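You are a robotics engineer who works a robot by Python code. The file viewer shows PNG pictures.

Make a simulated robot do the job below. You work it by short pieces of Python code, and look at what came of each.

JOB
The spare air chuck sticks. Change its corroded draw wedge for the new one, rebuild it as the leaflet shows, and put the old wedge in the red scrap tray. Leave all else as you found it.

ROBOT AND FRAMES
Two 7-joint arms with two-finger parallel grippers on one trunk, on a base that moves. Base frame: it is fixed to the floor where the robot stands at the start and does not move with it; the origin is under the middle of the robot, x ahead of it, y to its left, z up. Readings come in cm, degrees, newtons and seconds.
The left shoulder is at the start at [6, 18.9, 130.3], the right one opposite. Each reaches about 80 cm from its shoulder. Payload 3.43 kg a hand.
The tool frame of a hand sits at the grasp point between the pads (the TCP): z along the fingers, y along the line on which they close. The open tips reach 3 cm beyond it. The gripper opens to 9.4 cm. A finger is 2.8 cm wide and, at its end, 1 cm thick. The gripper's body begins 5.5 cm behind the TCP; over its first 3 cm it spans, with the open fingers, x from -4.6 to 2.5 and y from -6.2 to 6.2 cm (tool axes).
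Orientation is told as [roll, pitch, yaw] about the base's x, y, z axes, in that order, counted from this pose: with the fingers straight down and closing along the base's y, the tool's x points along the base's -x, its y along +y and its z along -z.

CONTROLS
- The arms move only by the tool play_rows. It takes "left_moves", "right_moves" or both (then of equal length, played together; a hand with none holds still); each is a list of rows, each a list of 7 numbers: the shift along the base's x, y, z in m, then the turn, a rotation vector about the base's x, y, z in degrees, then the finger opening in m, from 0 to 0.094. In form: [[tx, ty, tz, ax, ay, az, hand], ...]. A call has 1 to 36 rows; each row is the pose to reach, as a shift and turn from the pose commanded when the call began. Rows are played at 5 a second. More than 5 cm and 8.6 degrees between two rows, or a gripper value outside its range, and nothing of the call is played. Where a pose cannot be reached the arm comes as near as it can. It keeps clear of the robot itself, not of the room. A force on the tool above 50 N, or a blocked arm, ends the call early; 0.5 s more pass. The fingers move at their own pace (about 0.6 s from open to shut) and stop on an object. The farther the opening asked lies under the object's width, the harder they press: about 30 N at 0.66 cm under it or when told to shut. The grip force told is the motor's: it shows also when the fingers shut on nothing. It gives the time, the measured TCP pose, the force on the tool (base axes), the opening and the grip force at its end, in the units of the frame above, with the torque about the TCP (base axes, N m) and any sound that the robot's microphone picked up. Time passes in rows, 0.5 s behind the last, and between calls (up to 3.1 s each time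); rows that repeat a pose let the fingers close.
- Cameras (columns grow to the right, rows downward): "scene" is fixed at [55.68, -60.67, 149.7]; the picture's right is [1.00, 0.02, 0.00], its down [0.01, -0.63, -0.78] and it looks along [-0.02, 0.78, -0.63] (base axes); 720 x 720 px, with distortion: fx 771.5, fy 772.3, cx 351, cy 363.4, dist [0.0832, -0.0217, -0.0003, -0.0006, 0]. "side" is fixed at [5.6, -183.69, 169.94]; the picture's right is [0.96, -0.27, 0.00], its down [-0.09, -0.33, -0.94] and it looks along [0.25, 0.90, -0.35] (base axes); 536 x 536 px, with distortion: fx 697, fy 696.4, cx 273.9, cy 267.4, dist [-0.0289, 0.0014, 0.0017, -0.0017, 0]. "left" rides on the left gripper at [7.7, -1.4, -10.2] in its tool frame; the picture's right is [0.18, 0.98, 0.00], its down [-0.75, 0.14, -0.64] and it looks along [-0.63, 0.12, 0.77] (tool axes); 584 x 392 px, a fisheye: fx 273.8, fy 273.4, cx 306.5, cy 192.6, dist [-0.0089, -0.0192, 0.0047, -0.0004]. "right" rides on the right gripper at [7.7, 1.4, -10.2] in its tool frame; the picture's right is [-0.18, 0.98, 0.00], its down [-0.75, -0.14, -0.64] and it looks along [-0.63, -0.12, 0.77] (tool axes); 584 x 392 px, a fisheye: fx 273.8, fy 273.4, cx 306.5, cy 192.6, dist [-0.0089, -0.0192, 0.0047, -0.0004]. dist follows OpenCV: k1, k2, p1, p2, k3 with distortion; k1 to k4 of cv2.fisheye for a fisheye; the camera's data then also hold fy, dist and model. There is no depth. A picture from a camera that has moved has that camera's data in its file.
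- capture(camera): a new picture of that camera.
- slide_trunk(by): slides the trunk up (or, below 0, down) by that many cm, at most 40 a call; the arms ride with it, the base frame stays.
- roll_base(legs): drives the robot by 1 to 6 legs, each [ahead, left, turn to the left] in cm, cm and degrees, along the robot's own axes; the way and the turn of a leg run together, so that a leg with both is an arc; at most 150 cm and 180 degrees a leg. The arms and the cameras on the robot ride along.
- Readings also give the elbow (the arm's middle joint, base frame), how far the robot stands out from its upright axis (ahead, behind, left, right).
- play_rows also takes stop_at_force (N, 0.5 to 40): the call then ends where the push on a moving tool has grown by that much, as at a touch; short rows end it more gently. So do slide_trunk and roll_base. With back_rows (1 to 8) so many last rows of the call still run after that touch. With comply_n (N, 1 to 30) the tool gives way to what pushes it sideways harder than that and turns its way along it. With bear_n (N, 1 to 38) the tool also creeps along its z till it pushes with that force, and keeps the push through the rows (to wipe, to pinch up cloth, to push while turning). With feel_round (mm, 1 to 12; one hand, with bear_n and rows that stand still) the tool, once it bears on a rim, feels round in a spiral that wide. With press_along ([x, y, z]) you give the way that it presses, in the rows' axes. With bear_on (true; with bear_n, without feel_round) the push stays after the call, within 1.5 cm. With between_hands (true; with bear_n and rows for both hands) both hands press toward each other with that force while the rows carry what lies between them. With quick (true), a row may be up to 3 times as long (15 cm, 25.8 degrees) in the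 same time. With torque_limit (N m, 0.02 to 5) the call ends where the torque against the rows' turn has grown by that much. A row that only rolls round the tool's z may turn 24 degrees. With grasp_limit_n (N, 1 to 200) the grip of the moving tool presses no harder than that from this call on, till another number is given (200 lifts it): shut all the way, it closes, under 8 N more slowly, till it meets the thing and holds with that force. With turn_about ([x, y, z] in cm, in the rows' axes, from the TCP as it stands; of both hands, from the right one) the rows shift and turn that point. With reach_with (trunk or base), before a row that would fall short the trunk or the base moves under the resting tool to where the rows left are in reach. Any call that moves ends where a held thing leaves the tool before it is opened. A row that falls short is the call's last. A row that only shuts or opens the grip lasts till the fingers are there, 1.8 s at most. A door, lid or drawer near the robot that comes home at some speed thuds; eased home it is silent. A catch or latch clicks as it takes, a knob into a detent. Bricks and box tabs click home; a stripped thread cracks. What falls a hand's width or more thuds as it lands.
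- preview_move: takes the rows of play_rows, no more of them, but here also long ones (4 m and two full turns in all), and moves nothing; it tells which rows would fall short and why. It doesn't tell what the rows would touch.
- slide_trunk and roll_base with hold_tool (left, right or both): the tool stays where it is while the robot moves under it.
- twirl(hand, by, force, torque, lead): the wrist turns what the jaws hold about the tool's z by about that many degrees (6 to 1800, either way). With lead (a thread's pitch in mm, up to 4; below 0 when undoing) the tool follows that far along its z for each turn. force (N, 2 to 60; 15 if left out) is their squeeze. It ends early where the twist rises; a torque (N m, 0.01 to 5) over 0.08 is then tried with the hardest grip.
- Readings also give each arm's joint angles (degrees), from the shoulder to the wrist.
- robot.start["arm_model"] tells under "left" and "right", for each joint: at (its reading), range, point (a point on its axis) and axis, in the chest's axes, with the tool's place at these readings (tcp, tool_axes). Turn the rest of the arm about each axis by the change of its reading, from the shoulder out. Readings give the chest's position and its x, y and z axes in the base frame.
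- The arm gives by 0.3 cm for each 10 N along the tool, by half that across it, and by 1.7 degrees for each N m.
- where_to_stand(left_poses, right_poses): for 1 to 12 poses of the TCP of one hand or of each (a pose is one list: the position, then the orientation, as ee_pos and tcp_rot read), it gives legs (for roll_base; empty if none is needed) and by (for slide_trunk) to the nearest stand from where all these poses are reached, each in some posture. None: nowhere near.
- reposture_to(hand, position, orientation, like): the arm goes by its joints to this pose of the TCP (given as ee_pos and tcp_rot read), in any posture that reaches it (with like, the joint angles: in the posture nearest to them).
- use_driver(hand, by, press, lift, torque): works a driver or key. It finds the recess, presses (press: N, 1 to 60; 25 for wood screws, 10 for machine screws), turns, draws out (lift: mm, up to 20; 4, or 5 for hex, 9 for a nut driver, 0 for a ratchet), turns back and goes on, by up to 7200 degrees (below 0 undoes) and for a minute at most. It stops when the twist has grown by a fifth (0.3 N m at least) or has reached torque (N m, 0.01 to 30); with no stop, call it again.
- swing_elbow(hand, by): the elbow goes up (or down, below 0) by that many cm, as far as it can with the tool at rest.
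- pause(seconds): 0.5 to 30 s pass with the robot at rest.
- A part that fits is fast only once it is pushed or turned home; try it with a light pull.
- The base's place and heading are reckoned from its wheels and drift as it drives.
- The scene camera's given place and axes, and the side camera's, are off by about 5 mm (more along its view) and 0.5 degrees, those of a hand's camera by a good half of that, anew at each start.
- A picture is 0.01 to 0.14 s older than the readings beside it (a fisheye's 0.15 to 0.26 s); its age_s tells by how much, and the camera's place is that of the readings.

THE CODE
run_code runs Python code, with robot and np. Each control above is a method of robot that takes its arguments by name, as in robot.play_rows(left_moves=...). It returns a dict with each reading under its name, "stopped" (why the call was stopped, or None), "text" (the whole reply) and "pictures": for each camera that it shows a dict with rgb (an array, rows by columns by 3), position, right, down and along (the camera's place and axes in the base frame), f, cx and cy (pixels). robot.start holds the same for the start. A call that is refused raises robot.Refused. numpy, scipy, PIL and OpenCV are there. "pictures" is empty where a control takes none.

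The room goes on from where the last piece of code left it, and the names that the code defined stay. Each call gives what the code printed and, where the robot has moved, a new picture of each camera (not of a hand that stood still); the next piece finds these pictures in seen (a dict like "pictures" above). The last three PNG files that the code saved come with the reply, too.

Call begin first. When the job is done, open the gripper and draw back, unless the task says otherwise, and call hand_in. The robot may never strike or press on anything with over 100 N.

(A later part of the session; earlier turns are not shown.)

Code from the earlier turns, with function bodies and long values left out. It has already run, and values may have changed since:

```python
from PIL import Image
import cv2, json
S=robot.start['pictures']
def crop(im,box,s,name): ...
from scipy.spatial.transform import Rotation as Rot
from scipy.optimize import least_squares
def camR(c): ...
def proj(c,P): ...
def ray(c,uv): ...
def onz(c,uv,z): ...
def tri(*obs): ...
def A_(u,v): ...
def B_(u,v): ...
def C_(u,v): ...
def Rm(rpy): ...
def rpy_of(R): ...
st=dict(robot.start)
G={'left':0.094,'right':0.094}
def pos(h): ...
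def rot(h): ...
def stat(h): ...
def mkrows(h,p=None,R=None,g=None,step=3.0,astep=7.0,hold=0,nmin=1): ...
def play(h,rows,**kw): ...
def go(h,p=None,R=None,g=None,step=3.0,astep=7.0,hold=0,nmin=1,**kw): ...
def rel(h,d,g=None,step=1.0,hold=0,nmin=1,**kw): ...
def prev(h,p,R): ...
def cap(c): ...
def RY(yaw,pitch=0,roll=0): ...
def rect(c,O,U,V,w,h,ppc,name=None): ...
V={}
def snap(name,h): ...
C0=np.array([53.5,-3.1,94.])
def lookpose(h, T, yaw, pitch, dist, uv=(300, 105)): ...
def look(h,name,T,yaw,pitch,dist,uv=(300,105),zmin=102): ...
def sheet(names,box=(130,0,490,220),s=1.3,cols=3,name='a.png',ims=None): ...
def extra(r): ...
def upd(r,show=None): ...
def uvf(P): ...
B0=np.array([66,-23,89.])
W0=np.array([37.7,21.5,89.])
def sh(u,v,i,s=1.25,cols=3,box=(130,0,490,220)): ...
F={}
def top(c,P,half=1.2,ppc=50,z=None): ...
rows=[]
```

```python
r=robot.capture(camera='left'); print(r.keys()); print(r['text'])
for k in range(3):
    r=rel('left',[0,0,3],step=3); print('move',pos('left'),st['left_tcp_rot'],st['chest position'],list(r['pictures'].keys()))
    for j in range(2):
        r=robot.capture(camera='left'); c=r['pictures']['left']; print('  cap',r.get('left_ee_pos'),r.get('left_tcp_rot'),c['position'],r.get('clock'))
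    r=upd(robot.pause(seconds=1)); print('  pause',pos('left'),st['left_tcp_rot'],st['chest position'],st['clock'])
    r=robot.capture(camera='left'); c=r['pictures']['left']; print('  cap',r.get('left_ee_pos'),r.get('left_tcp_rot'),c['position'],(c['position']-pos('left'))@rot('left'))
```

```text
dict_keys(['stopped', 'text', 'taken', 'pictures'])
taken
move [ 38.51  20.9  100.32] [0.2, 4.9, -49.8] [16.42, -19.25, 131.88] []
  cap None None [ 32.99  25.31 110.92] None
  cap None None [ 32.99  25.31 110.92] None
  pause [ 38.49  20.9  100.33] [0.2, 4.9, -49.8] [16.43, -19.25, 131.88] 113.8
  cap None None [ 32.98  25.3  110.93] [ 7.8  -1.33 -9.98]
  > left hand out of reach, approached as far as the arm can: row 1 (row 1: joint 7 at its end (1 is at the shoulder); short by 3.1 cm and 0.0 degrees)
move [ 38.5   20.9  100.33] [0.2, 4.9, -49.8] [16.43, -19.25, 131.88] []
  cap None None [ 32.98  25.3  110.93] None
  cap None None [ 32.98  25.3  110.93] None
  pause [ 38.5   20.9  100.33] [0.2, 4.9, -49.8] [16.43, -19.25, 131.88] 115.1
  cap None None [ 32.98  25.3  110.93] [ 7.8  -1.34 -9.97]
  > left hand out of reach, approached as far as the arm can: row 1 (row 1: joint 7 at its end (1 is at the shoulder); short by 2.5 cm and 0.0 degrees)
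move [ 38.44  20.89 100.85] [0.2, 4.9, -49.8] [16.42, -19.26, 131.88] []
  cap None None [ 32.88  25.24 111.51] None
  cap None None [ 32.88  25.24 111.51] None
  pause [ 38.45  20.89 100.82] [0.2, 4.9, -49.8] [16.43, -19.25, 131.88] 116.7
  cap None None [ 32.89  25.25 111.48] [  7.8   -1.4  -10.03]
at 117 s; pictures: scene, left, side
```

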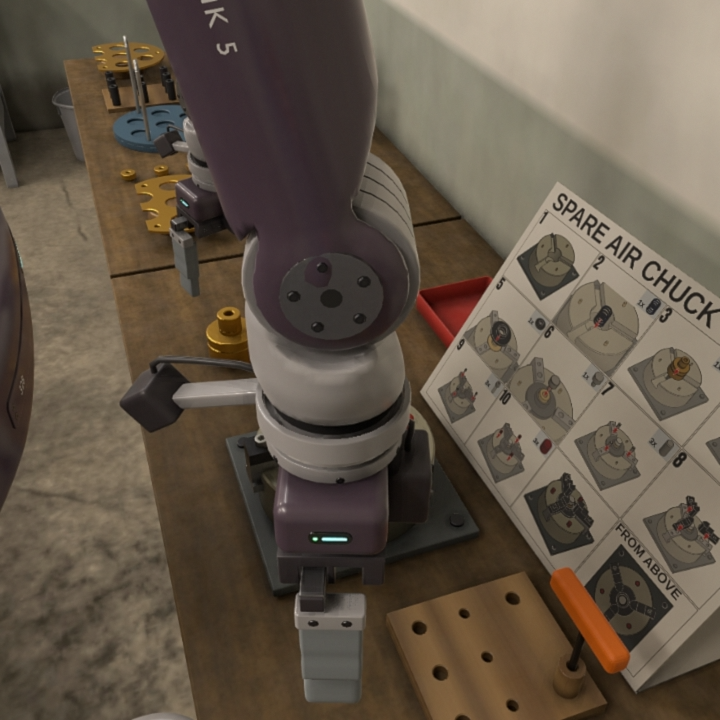

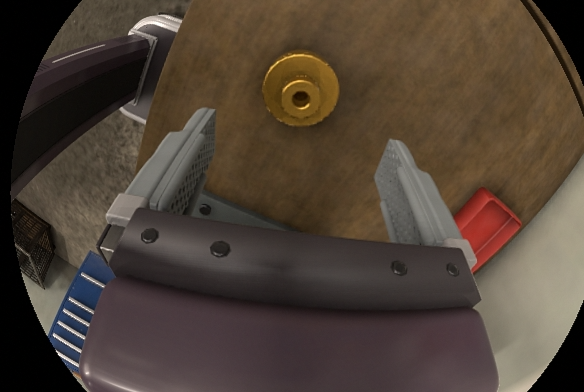

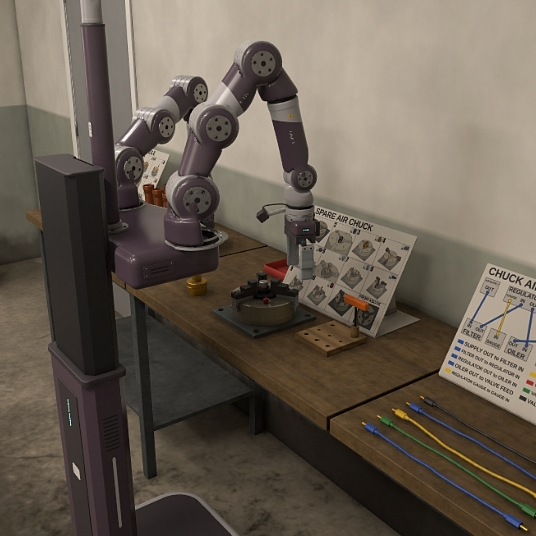

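```python
print(st['text'])
from scipy.ndimage import gaussian_filter, map_coordinates
def circfit(c,P,r,search=0.6,ppc=40,pol=1,ch=None,r2=None,pol2=-1):
    half=r+search+0.3
    im=top(c,P,half,ppc).astype(float)
    valid=(im.sum(2)>0)
    g=im.mean(2) if ch is None else ch(im)
    g=gaussian_filter(g,1.2)
    gy,gx=np.gradient(g)
    n=g.shape[0]; th=np.linspace(0,2*np.pi,48,endpoint=False)
    def sc_(cx,cy,r,pol):
        x=cx[...,None]+r*ppc*np.cos(th); y=cy[...,None]+r*ppc*np.sin(th)
        d=-(map_coordinates(gx,[y,x],order=1)*np.cos(th)+map_coordinates(gy,[y,x],order=1)*np.sin(th))*pol
        return (np.sign(d)*np.sqrt(np.abs(d))).mean(-1),(d>0.3).mean(-1)
    def tot(cx,cy):
        s,f=sc_(cx,cy,r,pol)
        if r2: s=s+0.5*sc_(cx,cy,r2,pol2)[0]
        return s,f
    k=np.arange(-search*ppc,search*ppc+1,1.0); cx,cy=np.meshgrid(half*ppc+k,half*ppc+k)
    s,f=tot(cx,cy); i=np.unravel_index(s.argmax(),s.shape)
    k=np.arange(-1.5,1.6,0.15); cx,cy=np.meshgrid(cx[i]+k,cy[i]+k)
    s,f=tot(cx,cy); i=np.unravel_index(s.argmax(),s.shape)
    Q=np.array(P,float)+np.array([cx[i]/ppc-half,half-cy[i]/ppc,0])
    return Q,s[i],f[i]
OBS=[]
for n in ['sA','sB','sC','knob']:
    out=[]
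    for v in ['r%d'%i for i in range(11)]+['l%d'%i for i in range(10)]:
        Q,s,f=circfit(V[v],F[n],1.27 if n=='knob' else 0.66,search=0.8,r2=None if n=='knob' else 0.3)
        ok=f>0.93
        out.append('%s:%.1f/%.2f'%(v,s,f))
        if ok: OBS.append((v,n,proj(V[v],Q)[0]))
    print(n,' '.join(out))
print(len(OBS))
def corr(c,x,mode='cam'):
    d=dict(c); Rc=camR(c); p=np.array(c['position'],float)
    d['position']=p+np.array(x[:3])@Rc
    Rn=Rot.from_rotvec(np.array(x[3:6]),degrees=True).as_matrix()@Rc
    d['right'],d['down'],d['along']=Rn
    return d
names=['sA','sB','sC','knob']
def res(x,OBS=OBS):
    out=[]
    for v,n,uv in OBS:
        c=corr(V[v],x[:6] if V[v]['cam']=='right' else x[6:12])
        k=names.index(n); out+=list(proj(c,x[12+3*k:15+3*k])[0]-uv)
    return np.array(out+list(x[[0,1,2,6,7,8]]/0.3*0.5)+list(x[[3,4,5,9,10,11]]/0.3*0.5))
x0=np.concatenate([np.zeros(12)]+[F[n] for n in names])
sol=least_squares(res,x0,loss='soft_l1'); x=sol.x
print(x[:6],x[6:12]);print(x[12:].reshape(-1,3)); rr=res(x)[:-12].reshape(-1,2); print('rms',np.sqrt((rr**2).mean()))
for v in V:
    e=[rr[i] for i,o in enumerate(OBS) if o[0]==v]
    if e: print(v,np.mean(e,0),np.std(e,0),len(e))
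```

```text
clock: 116.7
left_ee_pos: [38.45, 20.89, 100.82]
left_tcp_rot: [0.2, 4.9, -49.8]
left_force: [-0.6, -0.3, 0.4]
left_mean force: [0.08, -0.11, -0.37]
left_moment: [0.01, -0.01, 0.02]
left_grip_width: 9.39
left_grip_force: 0.1
left_joint angles: [17.0, 56.1, -6.5, 130.6, 85.7, -4.9, -173.3]
left_elbow: [36.52, 17.55, 148.55]
right_ee_pos: [53.99, -33.97, 113.75]
right_tcp_rot: [-0.2, -0.1, 0.1]
right_force: [-0.6, -0.3, 0.3]
right_mean force: [-0.28, -0.34, 0.03]
right_moment: [-0.01, 0.02, -0.02]
right_grip_width: 9.4
right_grip_force: 0.0
right_joint angles: [19.2, 19.4, 5.8, 140.7, -1.0, 13.8, 2.7]
right_elbow: [43.98, -34.1, 159.79]
trunk travel left (down, up): [-88.9, 10.1]
robot x, y, heading: [16.07, -19.46, 21.1]
stands out: [41.7, 26.3, 38.1, 33.6]
chest position: [16.43, -19.25, 131.88]
chest axes: [[0.9333, 0.3591, -0.0015], [-0.3591, 0.9333, -0.0001], [0.0013, 0.0006, 1.0]]
sA r0:4.9/1.00 r1:5.3/1.00 r2:4.4/1.00 r3:1.9/0.75 r4:4.1/1.00 r5:4.9/1.00 r6:6.1/1.00 r7:6.1/1.00 r8:2.9/0.65 r9:5.2/1.00 r10:5.4/1.00 l0:5.2/1.00 l1:5.2/1.00 l2:4.8/1.00 l3:1.0/0.46 l4:4.6/1.00 l5:2.0/0.42 l6:6.3/1.00 l7:6.2/1.00 l8:4.6/1.00 l9:5.2/1.00
sB r0:0.8/0.71 r1:6.3/1.00 r2:2.6/0.46 r3:1.0/0.25 r4:5.8/1.00 r5:6.0/1.00 r6:5.1/1.00 r7:5.3/1.00 r8:2.4/0.83 r9:4.9/1.00 r10:5.3/1.00 l0:1.2/0.75 l1:6.0/1.00 l2:6.4/1.00 l3:0.4/0.08 l4:6.3/1.00 l5:6.3/1.00 l6:4.9/1.00 l7:6.3/1.00 l8:0.8/0.58 l9:5.5/1.00
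sC r0:5.2/1.00 r1:4.8/1.00 r2:5.4/1.00 r3:1.5/0.73 r4:4.9/1.00 r5:5.3/1.00 r6:5.3/1.00 r7:5.7/1.00 r8:6.2/1.00 r9:6.0/1.00 r10:5.6/1.00 l0:4.9/1.00 l1:4.9/1.00 l2:4.9/1.00 l3:4.5/0.85 l4:4.6/1.00 l5:5.7/1.00 l6:3.4/0.79 l7:6.1/1.00 l8:6.2/1.00 l9:5.4/1.00
knob r0:3.8/1.00 r1:4.0/1.00 r2:4.0/1.00 r3:4.0/1.00 r4:3.8/1.00 r5:4.1/1.00 r6:3.8/1.00 r7:4.0/1.00 r8:3.6/1.00 r9:3.7/1.00 r10:3.8/1.00 l0:3.9/1.00 l1:3.7/1.00 l2:3.7/1.00 l3:4.1/1.00 l4:3.9/1.00 l5:4.0/1.00 l6:3.7/1.00 l7:4.2/1.00 l8:4.2/1.00 l9:4.0/1.00
70
[ 0.17 -0.13 -0.4   0.8  -0.04 -0.23] [ 0.15  0.12  0.06  0.51 -0.69 -0.24]
[[45.05 -4.91 95.45]
 [54.83  6.95 95.49]
 [60.21 -7.49 95.48]
 [53.39 -1.83 95.98]]
rms 1.043009568292456
r0 [1.28 0.4 ] [0.1 0.2] 3
r1 [0.98 0.22] [0.36 0.18] 4
r2 [ 0.95 -0.09] [0.31 0.26] 3
r3 [-2.5  -0.87] [0. 0.] 1
r4 [0.79 0.49] [0.25 0.37] 4
r5 [ 0.56 -2.  ] [0.29 0.23] 4
r6 [-0.42 -0.42] [0.31 0.24] 4
r7 [-0.72  0.9 ] [0.26 0.42] 4
r8 [-1.35  1.97] [0.13 0.04] 2
r9 [-0.88 -0.58] [0.29 0.13] 4
r10 [-0.84  0.13] [0.27 0.12] 4
l0 [-0.4  -0.73] [0.17 0.16] 3
l1 [-0.76 -0.28] [0.14 0.3 ] 4
l2 [-0.73  2.1 ] [0.22 0.41] 4
l3 [-0.84  0.3 ] [0. 0.] 1
l4 [0.11 1.03] [0.35 0.33] 4
l5 [ 0.16 -1.18] [0.33 0.33] 3
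l6 [ 0.11 -0.02] [0.27 0.34] 3
l7 [ 1.99 -0.37] [0.37 0.76] 4
l8 [0.19 2.08] [0.5  0.15] 3
l9 [ 0.54 -1.54] [0.34 0.22] 4
at 117 s; pictures: none, as the robot has not moved
```

```python
r=upd(robot.reposture_to(hand='left',position=[44,16,110],orientation=[0,0,21],like=[10,20,25,110,0,25,-10])); stat('left'); print(st['left_joint angles'])
def selfpose(c): # unit test of noise source
    pass
XC={'right':x[:6].copy(),'left':x[6:12].copy()}
for k,n in enumerate(names): F[n]=x[12+3*k:15+3*k].copy()
def refit(c,obs):
    def f(y):
        d=corr(c,y); return np.concatenate([proj(d,F[n])[0]-uv for n,uv in obs]+[y[:3]/0.1*0.3,y[3:]/0.15*0.3])
    return corr(c,least_squares(f,np.zeros(6)).x)
VC={}
for v in V:
    c=corr(V[v],XC[V[v]['cam']]); o=[(n,uv) for vv,n,uv in OBS if vv==v]
    VC[v]=refit(c,o) if o else c
def tv(c,P,half,ppc,yaw=0):
    U=np.array([np.cos(np.radians(yaw)),np.sin(np.radians(yaw)),0]);W=np.array([U[1],-U[0],0])
    return rect(c,np.array(P,float)-half*U-half*W,U,W,2*half,2*half,ppc)
def grid(ims,cols,name,gain=1.0):
    ims=list(ims)
    while len(ims)%cols: ims.append(ims[0]*0)
    im=np.vstack([np.hstack(ims[i:i+cols]) for i in range(0,len(ims),cols)])
    if gain!=1: im=(255*(im/255.)**(1/gain)).astype(np.uint8)
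    Image.fromarray(im).save(name)
for n in ['pAC','pBC','pAB']:
    o=[]
    for v in VC:
        if v[0] in 'rl':
            Q,s,f=circfit(VC[v],F[n]+[0,0.25,0.4],0.74,search=0.7,ch=lambda im: im[...,0]*2-im[...,1]*2)
            if f>0.97: o.append((VC[v],proj(VC[v],Q)[0]))
    P,e=tri(*o); print(n,P,e)
grid([tv(VC[v],[53.37,-1.82,91.8],13,27,20.4) for v in ['r4','l4','r10','l9']],2,'a.png',1.4)
```

```text
left p [ 44.17  16.01 110.23] r [0.2, 0.0, 20.8] F [-0.2, 0.2, 1.6] M [-0.01, 0.07, -0.01] w 9.39 gf 0.0 t 119.9
[7.0, 23.0, 22.6, 113.9, -0.5, 20.4, -6.8]
pAC [52.18 -8.77 93.5 ] [0.3, 0.1, 0.8, 0.3, 0.6, 0.3, 0.2, 0.2, 0.5, 0.6, 0.2, 0.1, 0.4, 0.3, 0.1, 0.3, 0.1, 0.4, 0.3, 0.5, 0.2]
pBC [59.96  0.62 93.54] [0.2, 0.3, 0.3, 0.4, 0.1, 0.5, 0.7, 0.9, 0.2, 0.1, 0.3, 0.2, 0.6, 0.6, 0.2, 0.1, 0.3, 0.5, 4.9, 0.4, 0.4]
pAB [47.92  2.68 93.5 ] [0.4, 0.5, 0.6, 0.1, 0.3, 0.3, 0.0, 0.2, 0.6, 0.8, 0.2, 0.2, 0.5, 0.1, 1.0, 0.2, 0.2, 0.2, 0.6, 0.5, 0.2]
at 120 s; pictures: scene, left, side, a.png
```

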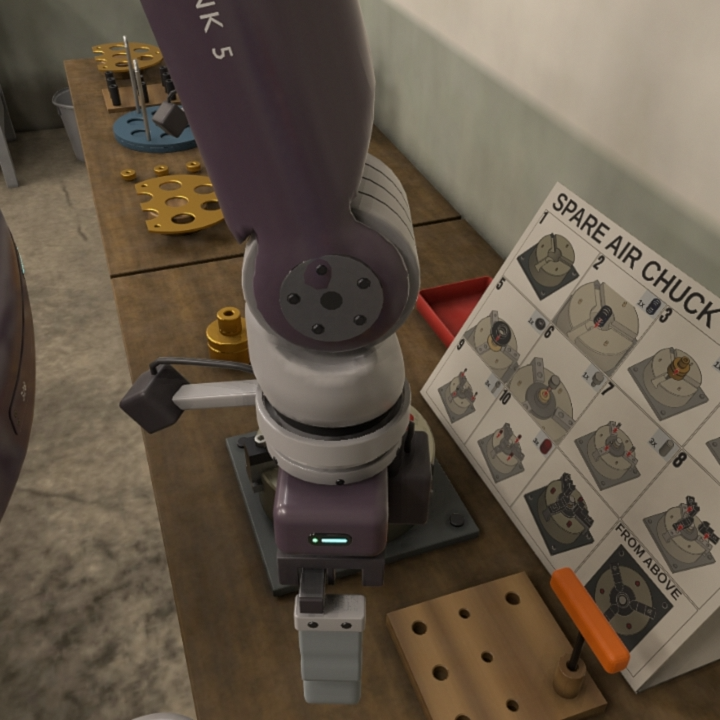

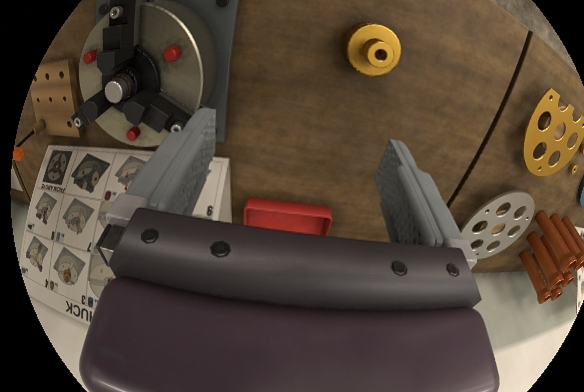

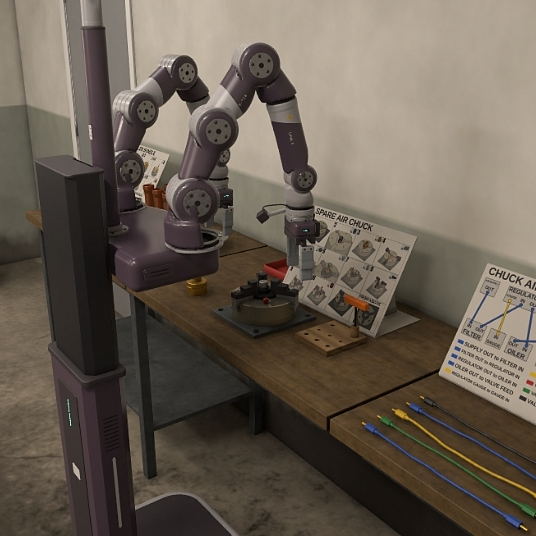

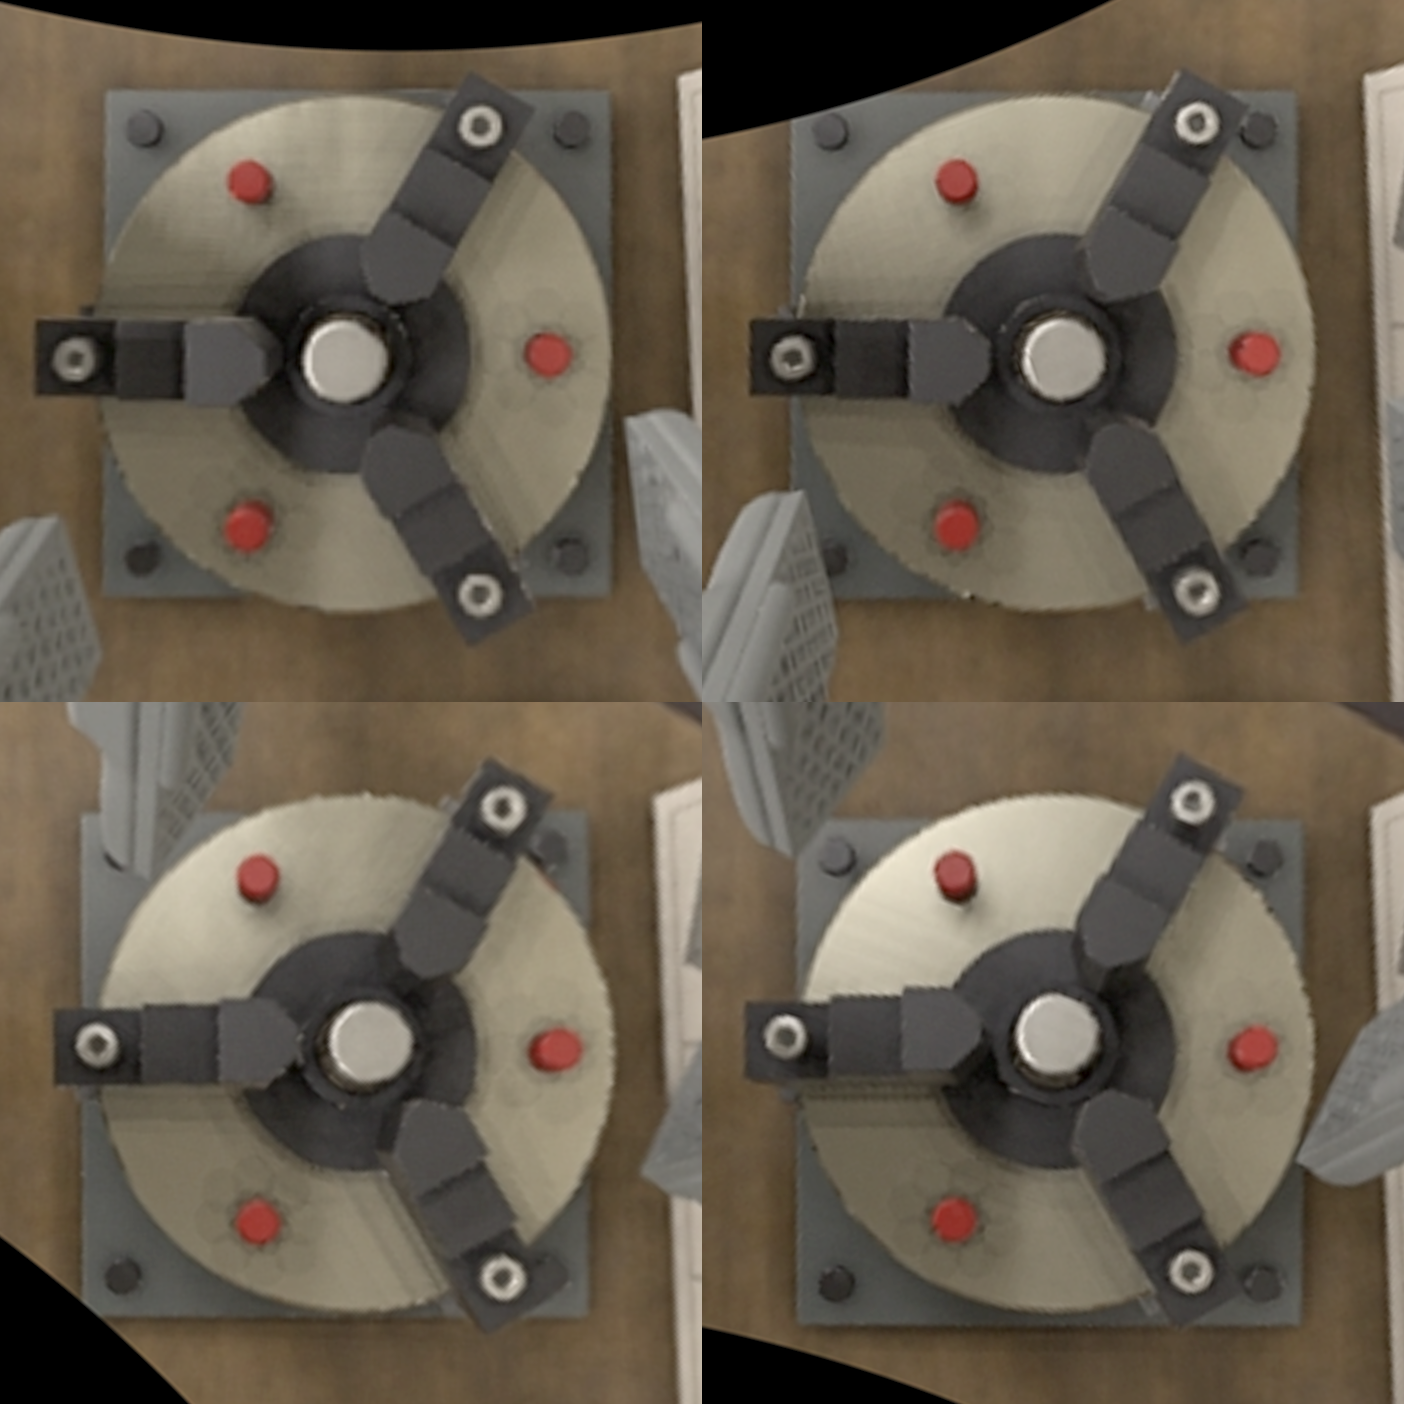

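```python
F['pAC']=np.array([52.18,-8.77,93.5]);F['pBC']=np.array([59.96,0.62,93.52]);F['pAB']=np.array([47.92,2.68,93.5])
redch=lambda im: im[...,0]*2-im[...,1]*2
def shb(u,v,i): return sh(u,v,i,2,2)
H={'L0':[(450,160),(1135,114),(317,531),(966,567)],'L1':[(370,132),(1051,127),(278,604),(988,638)],'L2':[(288,107),(970,144),(244,672),(1009,704)],
   'S0':[(419,233),(1143,183),(394,571),(1050,547)],'S1':[(343,207),(1066,195),(352,641),(1068,622)],'S2':[(264,185),(991,208),(314,707),(1083,690)],'K':[(388,306),(1150,249),(474,618),(1146,530)]}
for n,o in H.items():
    F[n],e=tri(*[(VC['b%d'%i],shb(*o[i],i)) for i in range(4)]); print(n,F[n],e)
def CH(u,v,z):
    a=np.radians(20.4); return np.array([53.37+u*np.cos(a)-v*np.sin(a),-1.82+u*np.sin(a)+v*np.cos(a),z])
for n,(u,v) in {'b1':(-9.3,-9.3),'b2':(9.3,-9.3),'b3':(-9.3,9.3),'b4':(9.3,9.3)}.items(): F[n]=CH(u,v,86.6)
rows=[]
for n in ['b1','b2','b3','b4']:
    rows.append(np.hstack([top(VC[v],F[n],1.5,40) for v in ['r0','r1','r3','r4','r6','r8','l0','l1','l6','b0','b2']]))
for n in ['L0','S0','K']:
    rows.append(np.hstack([top(VC[v],F[n],1.5,40) for v in ['r0','r1','r3','r10','r6','r7','l0','b1','b3','b0','b2']]))
grid(rows,1,'a.png',1.4)
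```

```text
L0 [ 60.61 -20.02  86.56] [1.7, 0.8, 1.3, 1.6]
L1 [ 62.21 -24.26  86.53] [1.5, 0.7, 1.4, 0.9]
L2 [ 63.79 -28.49  86.63] [1.6, 0.8, 1.3, 1.3]
S0 [ 64.89 -18.42  86.54] [1.2, 0.8, 1.2, 1.3]
S1 [ 66.48 -22.67  86.56] [1.7, 0.6, 1.2, 1.2]
S2 [ 68.07 -26.92  86.59] [1.2, 1.1, 1.2, 1.2]
K [ 69.61 -16.65  86.54] [1.2, 0.6, 1.4, 1.0]
at 120 s; pictures: a.png
```

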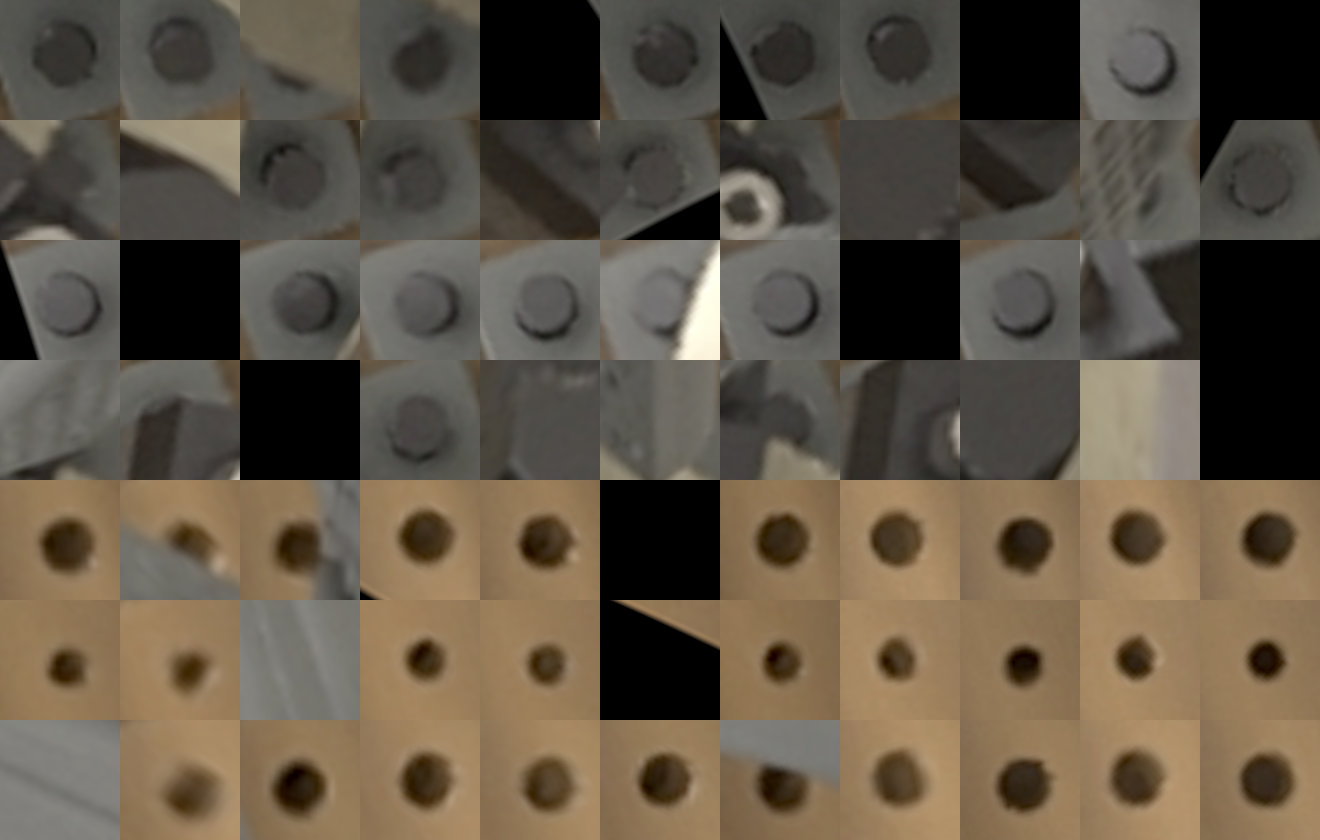

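```python
LM={'sA':(0.66,1,None,0.3),'sB':(0.66,1,None,0.3),'sC':(0.66,1,None,0.3),'knob':(1.27,1,None,None),
 'pAC':(0.74,1,redch,None),'pBC':(0.74,1,redch,None),'pAB':(0.74,1,redch,None)}
for n in ['L0','L1','L2','K']: LM[n]=(0.65,-1,None,None)
for n in ['S0','S1','S2']: LM[n]=(0.46,-1,None,None)
def detect(c,n,search=0.4,fmin=0.97,smin=1.6):
    uv=proj(c,F[n])[0]; Hh,Ww=c['rgb'].shape[:2]
    if not(10<uv[0]<Ww-10 and 8<uv[1]<Hh-10): return None
    if ray(c,uv)[0][2]>-0.6: return None
    r,pol,ch,r2=LM[n]
    Q,s,f=circfit(c,F[n],r,search=search,pol=pol,ch=ch,r2=r2)
    if f<fmin or s<smin or np.abs(Q-F[n]).max()>search*0.95: return None
    return proj(c,Q)[0]
OBS=[]
for v in VC:
    if v[0]=='w': continue
    for n in LM:
        uv=detect(VC[v],n)
        if uv is not None: OBS.append((v,n,uv))
print(len(OBS))
MOUNT={}
for h in ['left','right']:
    cs=[c for c in V.values() if c['cam']==h]
    MOUNT[h]=(np.mean([(c['position']-c['tcp'])@c['R'] for c in cs],0),Rot.from_matrix([camR(c)@c['R'] for c in cs]).mean().as_matrix())
    print(h,MOUNT[h][0],np.std([(c['position']-c['tcp'])@c['R'] for c in cs],0))
def nominal(c,w=0.5):
    # blend of the camera's told place and the hand's reading
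    o,M=MOUNT[c['cam']]; d=dict(c)
    Rr=Rot.from_matrix([camR(c),M@c['R'].T]).mean(weights=[1-w+1e-9,w+1e-9]).as_matrix()
    d['position']=(1-w)*np.array(c['position'])+w*(c['tcp']+c['R']@o)
    d['right'],d['down'],d['along']=Rr
    return d
names=list(LM); vs=sorted({o[0] for o in OBS})
def BA(w):
    N={v:nominal(V[v],w) for v in vs}
    byv={v:[(names.index(n),uv) for vv,n,uv in OBS if vv==v] for v in vs}
    nP=3*len(names)
    def f(x):
        P=x[12:12+nP].reshape(-1,3); Y=x[12+nP:].reshape(-1,6); out=[]
        for k,v in enumerate(vs):
            c=corr(corr(N[v],x[:6] if V[v]['cam']=='right' else x[6:12]),Y[k])
            out.append(((proj(c,P[[i for i,_ in byv[v]]])-np.array([u for _,u in byv[v]]))/0.25).ravel())
        return np.concatenate(out+[(Y[:,:3]/0.1).ravel(),(Y[:,3:]/0.12).ravel(),x[[0,1,2,6,7,8]]/0.3,x[[3,4,5,9,10,11]]/0.3])
    s=least_squares(f,np.concatenate([np.zeros(12)]+[F[n] for n in names]+[np.zeros(6*len(vs))]),loss='soft_l1',f_scale=2)
    x=s.x;Y=x[12+nP:].reshape(-1,6)
    print('w',w,'cost',round(s.cost,1),'pose sd',Y.std(0),'pix',np.sqrt(np.mean(f(x)[:2*len(OBS)]**2))*0.25,'\n',x[:6],x[6:12])
    return x,N
for w in [0,1,0.5]: x,N=BA(w)
print({n:x[12+3*k:15+3*k] for k,n in enumerate(names)})
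```

```text
214
left [  7.72  -1.45 -10.17] [0.13 0.09 0.08]
right [  7.75   1.43 -10.06] [0.13 0.12 0.1 ]
w 0 cost 137.8 pose sd [0.08 0.08 0.08 0.06 0.07 0.11] pix 0.2475223209601419 
 [ 0.03  0.09 -0.13  0.13 -0.24 -0.32] [ 0.24  0.22  0.26  0.16 -0.47 -0.05]
w 1 cost 127.0 pose sd [0.07 0.06 0.06 0.04 0.07 0.12] pix 0.24416774053688667 
 [ 0.01  0.13 -0.09  0.12 -0.34 -0.2 ] [ 0.23  0.26  0.28  0.18 -0.53  0.06]
w 0.5 cost 124.8 pose sd [0.06 0.06 0.06 0.04 0.06 0.11] pix 0.24562275493150101 
 [ 0.02  0.11 -0.1   0.12 -0.29 -0.26] [ 0.23  0.24  0.27  0.17 -0.5   0.  ]
{'sA': array([45.2 , -4.95, 95.51]), 'sB': array([54.88,  6.82, 95.45]), 'sC': array([60.22, -7.47, 95.45]), 'knob': array([53.43, -1.87, 96.03]), 'pAC': array([52.26, -8.76, 93.48]), 'pBC': array([59.98,  0.58, 93.46]), 'pAB': array([48.01,  2.59, 93.48]), 'L0': array([ 60.7 , -19.97,  86.61]), 'L1': array([ 62.28, -24.2 ,  86.59]), 'L2': array([ 63.85, -28.39,  86.59]), 'K': array([ 69.59, -16.64,  86.63]), 'S0': array([ 64.91, -18.4 ,  86.6 ]), 'S1': array([ 66.49, -22.62,  86.61]), 'S2': array([ 68.07, -26.84,  86.6 ])}
at 120 s; pictures: none, as the robot has not moved
```

```python
XC={'right':x[:6].copy(),'left':x[6:12].copy()}
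for k,n in enumerate(names): F[n]=x[12+3*k:15+3*k].copy()
Yall=x[12+3*len(names):].reshape(-1,6)
for v in V: VC[v]=corr(nominal(V[v]),XC[V[v]['cam']])
for k,v in enumerate(vs): VC[v]=corr(VC[v],Yall[k])
CC=(F['pAC']+F['pBC']+F['pAB'])/3; print('centre',CC,(F['sA']+F['sB']+F['sC'])/3)
for n in ['sA','sB','sC','pAC','pBC','pAB']: d=F[n]-CC; print(n,np.hypot(d[0],d[1]).round(3),np.degrees(np.arctan2(d[1],d[0])).round(2))
# true mount: camera in the tool frame
TM={}
for h in ['left','right']:
    o,M=MOUNT[h]; c={'position':o,'right':M[0],'down':M[1],'along':M[2]}; c=corr(c,XC[h]); TM[h]=(c['position'],camR(c))
def tool_of(c):
    o,M=TM[c['cam']]; R=camR(c).T@M; return c['position']-R@o,R
def toolcam(c):
    d=dict(c); o,M=TM[c['cam']]; d['position']=o; d['right'],d['down'],d['along']=M; return d
ACTIVE=set(LM)
E={h:[pos(h),rot(h)] for h in ['left','right']}
def resync(h): E[h]=[pos(h),rot(h)]
def loc(h,name=None,use=True,verbose=True):
    c=dict(cap(h)); c['tcp']=pos(h); c['R']=rot(h); c['cam']=h
    c0=corr(nominal(c),XC[h]); c1=c0; obs=[]
    for it in range(2):
        obs=[(n,detect(c1,n,search=0.4 if it==0 else 0.2)) for n in sorted(ACTIVE)]; obs=[o for o in obs if o[1] is not None]
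        if not obs: break
        def f(y):
            d=corr(c0,y); return np.concatenate([(proj(d,F[n])[0]-uv)/0.3 for n,uv in obs]+[y[:3]/0.07,y[3:]/0.09])
        s=least_squares(f,np.zeros(6),loss='soft_l1',f_scale=1.5); c1=corr(c0,s.x)
    p,R=tool_of(c1)
    if verbose: print('loc',h,p,rpy_of(R),'d(est)',p-E[h][0],'d(read)',p-pos(h),[o[0] for o in obs],'res %.2f'%(np.sqrt(np.mean(s.fun[:2*len(obs)]**2))*0.3) if obs else '')
    if use and len(obs)>=2: E[h]=[p,R]
    c1['p']=p;c1['Rt']=R;c1['n']=len(obs)
    if name: VC[name]=c1
    return c1
def mkrows(h,p=None,R=None,g=None,step=3.0,astep=7.0,hold=0,nmin=1):
    d=np.zeros(3) if p is None else np.array(p,float)-E[h][0]
    if R is None: rv=np.zeros(3)
    else:
        R=np.array(R,float)
        if R.shape==(3,): R=Rm(R)
        rv=Rot.from_matrix(R@E[h][1].T).as_rotvec(degrees=True)
    n=int(max(nmin,np.ceil(np.linalg.norm(d)/step),np.ceil(np.linalg.norm(rv)/astep)))
    gg=G[h] if g is None else g/100
    rows=[list(d/100*(i/n))+list(rv*i/n)+[gg] for i in range(1,n+1)]
    rows+= [rows[-1]]*hold
    return [[float(x) for x in r] for r in rows]
def play(h,rows,**kw):
    r=robot.play_rows(**{h+'_moves':rows},**kw); G[h]=rows[-1][6]; upd(r)
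    L=np.array(rows[-1]); p=E[h][0]+L[:3]*100; R=Rot.from_rotvec(L[3:6],degrees=True).as_matrix()@E[h][1]
    ang=np.degrees(Rot.from_matrix(R@rot(h).T).magnitude())
    if r['stopped'] or 'out of reach' in r['text'] or any(k in kw for k in('bear_n','comply_n','turn_about')) or np.linalg.norm(p-pos(h))>0.6 or ang>1.5:
        if not r['stopped']: print('  (resync',p-pos(h),round(ang,1),')')
        resync(h)
    else: E[h]=[p,R]
    return r
def rel(h,d,g=None,step=1.0,hold=0,nmin=1,**kw):
    return go(h,E[h][0]+np.array(d,float),None,g,step,hold=hold,nmin=nmin,**kw)
loc('right')
go('right',[66,-27,108],[0,0,20.4]); loc('right','k0')
go('right',[72.7,-25,105],[0,0,-69.6]); loc('right','k1')
rel('right',[0.3,0,0]); loc('right')
rel('right',[0,0.3,0]); loc('right')
rel('right',[-0.3,-0.3,0]); loc('right')
go('right',[70,-27,104.5],[0,0,100]); loc('right','k2')
print(st['right_joint angles'])
grid([cv2.resize(VC[k]['rgb'][0:260,100:520],None,fx=1.7,fy=1.7) for k in ['k0','k1','k2']],2,'a.png',1.2)
```

```text
centre [53.42 -1.86 93.48] [53.43 -1.87 95.47]
sA 8.78 -159.41
sB 8.803 80.43
sC 8.814 -39.49
pAC 6.995 -99.51
pBC 7.002 20.42
pAB 7.006 140.51
loc right [ 53.95 -34.06 113.92] [-0.15 -0.25  0.15] d(est) [-0.05  0.01  0.07] d(read) [-0.05  0.01  0.07] ['L0', 'L1', 'L2', 'S0', 'S2', 'knob', 'pAB', 'pAC', 'pBC', 'sC'] res 0.25
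loc right [ 65.87 -26.92 107.91] [ 0.26  0.27 20.13] d(est) [-0.13  0.08 -0.09] d(read) [-0.11  0.02  0.19] ['K', 'L0', 'L1', 'L2', 'S0', 'S1', 'S2', 'knob', 'pAC', 'pBC', 'sC'] res 0.09
loc right [ 72.73 -25.07 104.95] [ -0.21  -0.19 -69.42] d(est) [ 0.03 -0.07 -0.05] d(read) [-0.11  0.    0.07] ['L0', 'L1', 'L2', 'S1', 'S2'] res 0.07
loc right [ 72.86 -25.   105.04] [ -0.24  -0.15 -69.38] d(est) [-0.17  0.07  0.09] d(read) [-0.26  0.01  0.07] ['L0', 'L1', 'L2', 'S1', 'S2'] res 0.08
loc right [ 73.01 -24.71 104.94] [ -0.19  -0.27 -69.3 ] d(est) [ 0.14 -0.01 -0.1 ] d(read) [-0.06 -0.12  0.18] ['L0', 'L1', 'L2', 'S0', 'S1', 'S2'] res 0.14
loc right [ 72.71 -24.97 105.  ] [ -0.2   -0.21 -69.37] d(est) [0.01 0.04 0.06] d(read) [-0.12 -0.    0.03] ['L0', 'L1', 'L2', 'S1', 'S2'] res 0.11
loc right [ 70.09 -27.06 104.55] [ 0.33  0.14 99.79] d(est) [ 0.09 -0.06  0.05] d(read) [-0.06 -0.02  0.02] ['K', 'L0', 'L1', 'L2', 'S0', 'S1', 'S2'] res 0.37
[10.5, 49.0, 6.9, 98.0, -0.4, 26.2, -89.0]
at 133 s; pictures: scene, right, side, a.png
```

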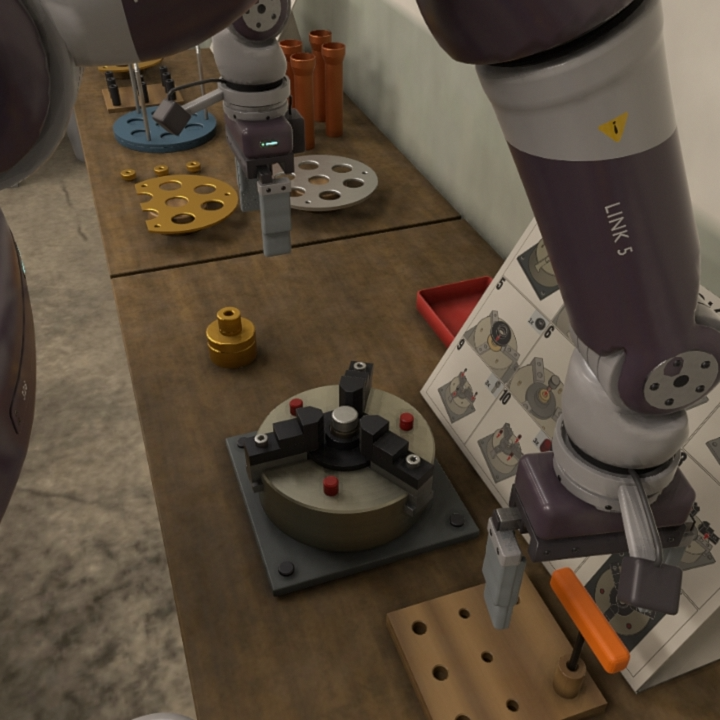

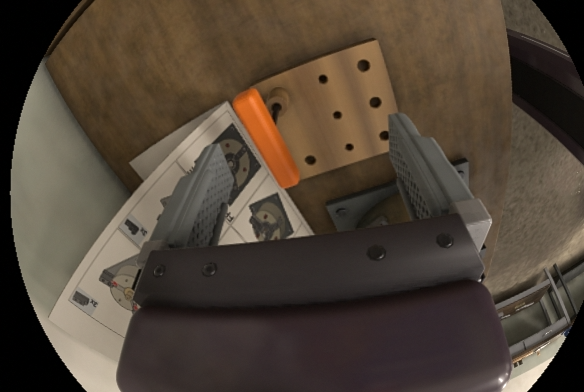

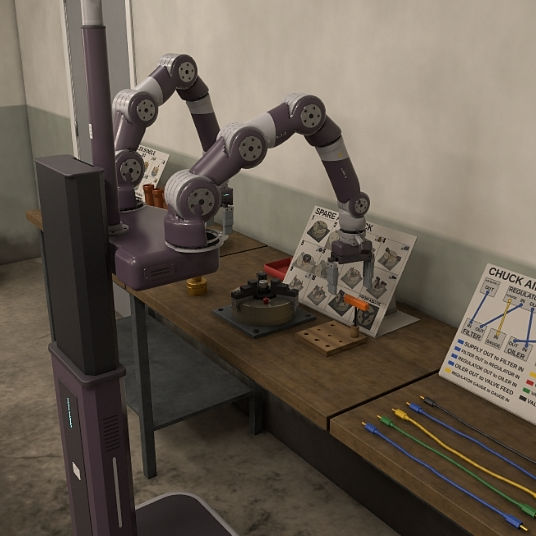

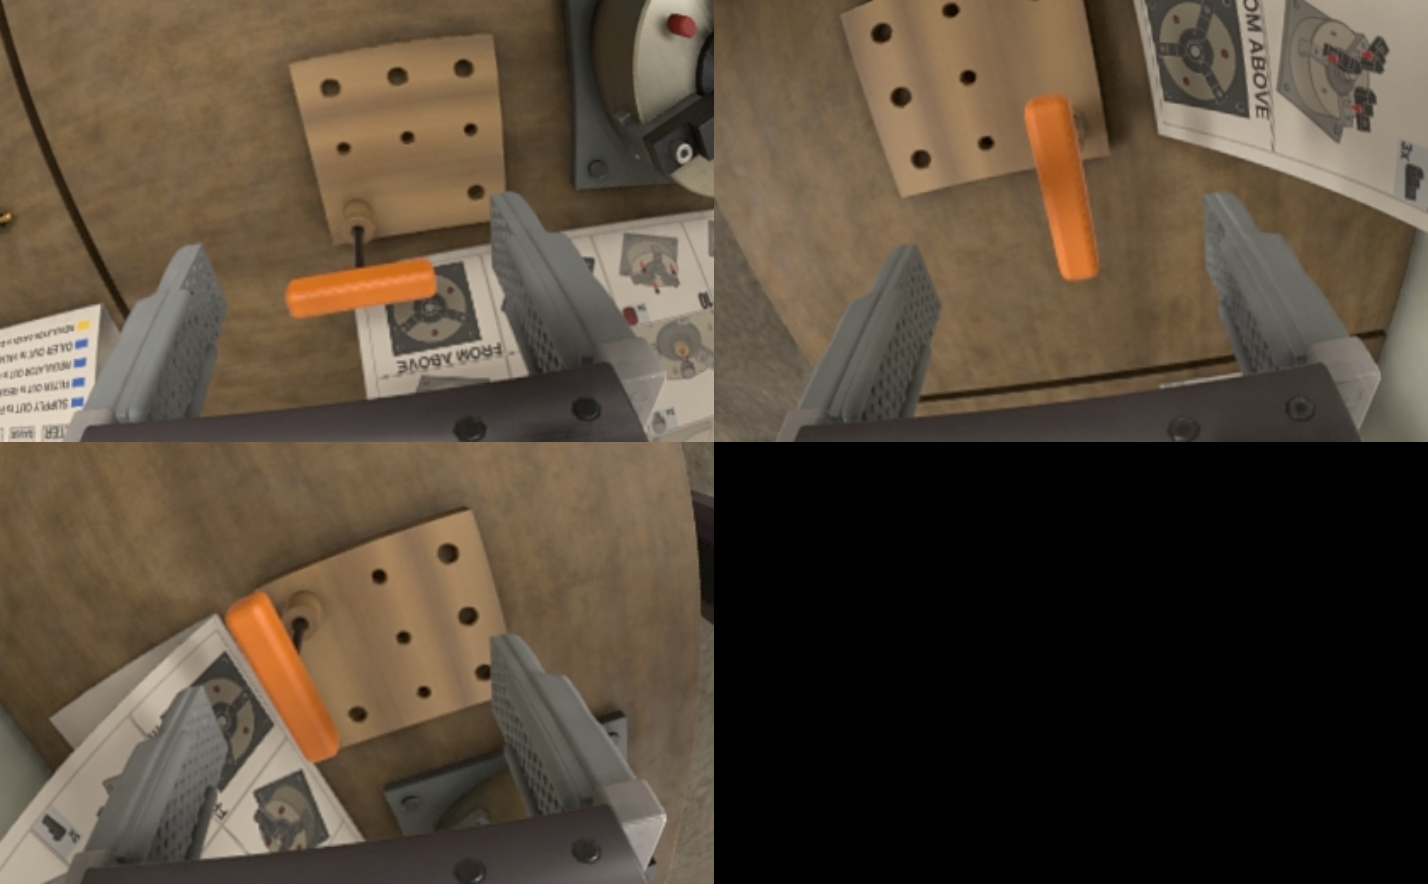

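```python
# register the fixed cameras
def regfix(c,pts):
    def f(y): 
        d=corr(c,y); return np.concatenate([(proj(d,F[n])[0]-uv)/0.4 for n,uv in pts]+[y[:3]/1.5,y[3:]/1.0])
    s=least_squares(f,np.zeros(6),loss='soft_l1'); print(s.x,np.sqrt(np.mean(s.fun[:-6]**2))*0.4); return s.x
sc0=dict(S['scene'])
pts=[('sA',A_(244,434)),('sB',A_(640,143)),('sC',A_(852,518)),('knob',A_(580,336)),('pAC',A_(523,602)),('pBC',A_(827,350)),('pAB',A_(385,291)),('K',(512,598)),('S0',(463.5,613)),('L0',(419,627.5)),('L1',(440,672.5)),('S1',(487,657)),('S2',(512,705))]
XS=regfix(sc0,pts)
sc1=corr(sc0,XS)
pts=[(n,detect(sc1,n,fmin=0.9)) for n in LM]; pts=[p for p in pts if p[1] is not None]; print(len(pts))
XS=regfix(sc0,pts); VC['s0']=corr(sc0,XS)
def scn():
    return corr(dict(cap('scene')),XS)
def bound(mask):
    cs,_=cv2.findContours(mask.astype(np.uint8),cv2.RETR_EXTERNAL,cv2.CHAIN_APPROX_NONE)
    return max(cs,key=len)[:,0,:].astype(float)
def orange_b(c):
    im=cv2.resize(c['rgb'],None,fx=4,fy=4,interpolation=cv2.INTER_CUBIC).astype(float)
    m=(im[...,0]>1.65*im[...,1])&(im[...,1]>1.35*im[...,2])&(im[...,0]>120)
    P=proj(c,[72.75,-25.1,97.5])[0]*4; yy,xx=np.mgrid[:m.shape[0],:m.shape[1]]; m&=np.hypot(xx-P[0],yy-P[1])<330
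    return (bound(m)[::8]+.5)/4-.5
hv=['k0','k1','k2','b1','b3','s0']; Bs={v:orange_b(VC[v]) for v in hv}
def sdbox(q,hb,r):
    d=np.abs(q)-hb+r; return np.linalg.norm(np.maximum(d,0),axis=-1)+np.minimum(d.max(-1),0)-r
def fh(y):
    R=Rot.from_euler('xyz',y[3:6],degrees=True).as_matrix(); out=[]
    for v in hv:
        c=VC[v]; d=ray(c,Bs[v]); t0=(y[:3]-c['position'])@d.T
        t=t0[:,None]+np.linspace(-6,6,241)
        P=c['position']+d[:,None,:]*t[...,None]
        out.append(sdbox((P-y[:3])@R,y[6:9],y[9]).min(1))
    return np.concatenate(out+[y[3:5]*0.02])
s=least_squares(fh,[72.75,-25.1,97.5,0,0,110.4,4.5,0.9,0.9,0.4],loss='soft_l1',f_scale=0.05); print(s.x,np.sqrt(np.mean(s.fun**2)))
HK=s.x
grid([tv(VC[v],[72.75,-25.08,90.0],2.5,70) for v in ['k0','k2','b0','b1','b2','b3','s0']],4,'a.png',1.3)
```

```text
[-0.54 -0.26  0.44 -0.21 -0.2   0.1 ] 0.3190303169953413
13
[-0.42 -0.32  0.5  -0.16 -0.13  0.03] 0.11513950598106358
[ 72.77 -25.09  96.73   0.1    0.5  110.36   4.15   0.88   1.     0.48] 0.054711910588185135
at 133 s; pictures: a.png
```

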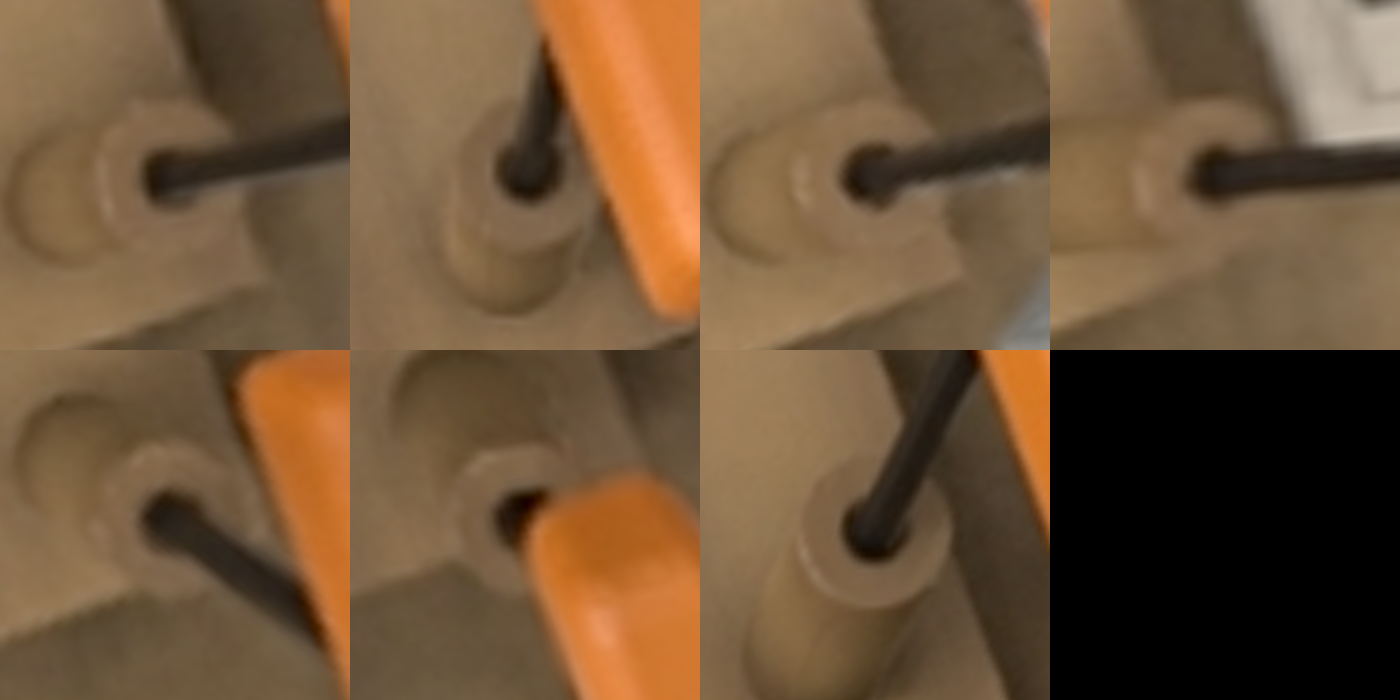

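```python
KEY=np.array([72.75,-25.08,96.73]); KYAW=110.4
go('right',KEY+[0,0,7],[0,0,KYAW],g=5); loc('right')
go('right',KEY+[0,0,3],[0,0,KYAW],step=1.5); c=loc('right')
go('right',KEY,[0,0,KYAW],step=1,stop_at_force=6); c=loc('right'); stat('right')
def overlay(c,polys,box=None,s=3,name='a.png',gain=1.2,ret=False):
    Hh,Ww=c['rgb'].shape[:2]
    x0,y0,x1,y1=box or (0,0,Ww,Hh); x0=max(0,int(x0));y0=max(0,int(y0));x1=min(Ww,int(x1));y1=min(Hh,int(y1))
    im=cv2.resize(c['rgb'][y0:y1,x0:x1],None,fx=s,fy=s,interpolation=cv2.INTER_CUBIC)
    im=(255*(im/255.)**(1/gain)).astype(np.uint8)
    cols=[(0,255,0),(0,255,255),(255,0,255),(255,255,0),(80,140,255)]
    for k,P in enumerate(polys):
        P=np.atleast_2d(np.array(P,float))
        if len(P)>1: P=np.concatenate([np.linspace(P[i],P[i+1],6) for i in range(len(P)-1)])
        uv=(proj(c,P)-[x0,y0]+.5)*s-.5; q=np.round(uv*16).astype(np.int32)
        if len(P)==1: cv2.circle(im,tuple(q[0].tolist()),40,cols[k%5],1,cv2.LINE_AA,4)
        else: cv2.polylines(im,[q],False,cols[k%5],1,cv2.LINE_AA,4)
    if name: Image.fromarray(im).save(name)
    if ret: return im
def circ(P,r,n=37): 
    t=np.linspace(0,2*np.pi,n); return np.array(P,float)+np.stack([r*np.cos(t),r*np.sin(t),0*t],1)
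w=st['right_grip_width']/2
overlay(toolcam(c),[[[1.4,s_*w,-2],[1.4,s_*w,3],[-1.4,s_*w,3],[-1.4,s_*w,-2]] for s_ in(1,-1)]+[[0,0,0]],(180,0,440,300),4)
```

```text
loc right [ 72.72 -25.21 103.64] [ -0.17  -0.14 110.71] d(est) [-0.03 -0.13 -0.09] d(read) [-0.02  0.07  0.05] ['L0', 'L1', 'L2', 'S1', 'S2'] res 0.10
loc right [ 72.66 -24.94  99.71] [  0.04  -0.16 110.23] d(est) [-0.09  0.14 -0.02] d(read) [-0.05 -0.1   0.08] ['L0', 'L1', 'L2', 'S2'] res 0.18
loc right [ 72.81 -25.12  96.9 ] [  0.09  -0.24 110.1 ] d(est) [ 0.06 -0.04  0.17] d(read) [-0.21  0.01  0.14] ['L0', 'L1', 'L2', 'S2'] res 0.10
right p [ 73.02 -25.13  96.76] r [0.0, -0.2, 110.1] F [-0.2, 0.8, -0.5] M [-0.02, 0.0, -0.01] w 5.04 gf 0.0 t 136.5
at 137 s; pictures: scene, right, side, a.png
```

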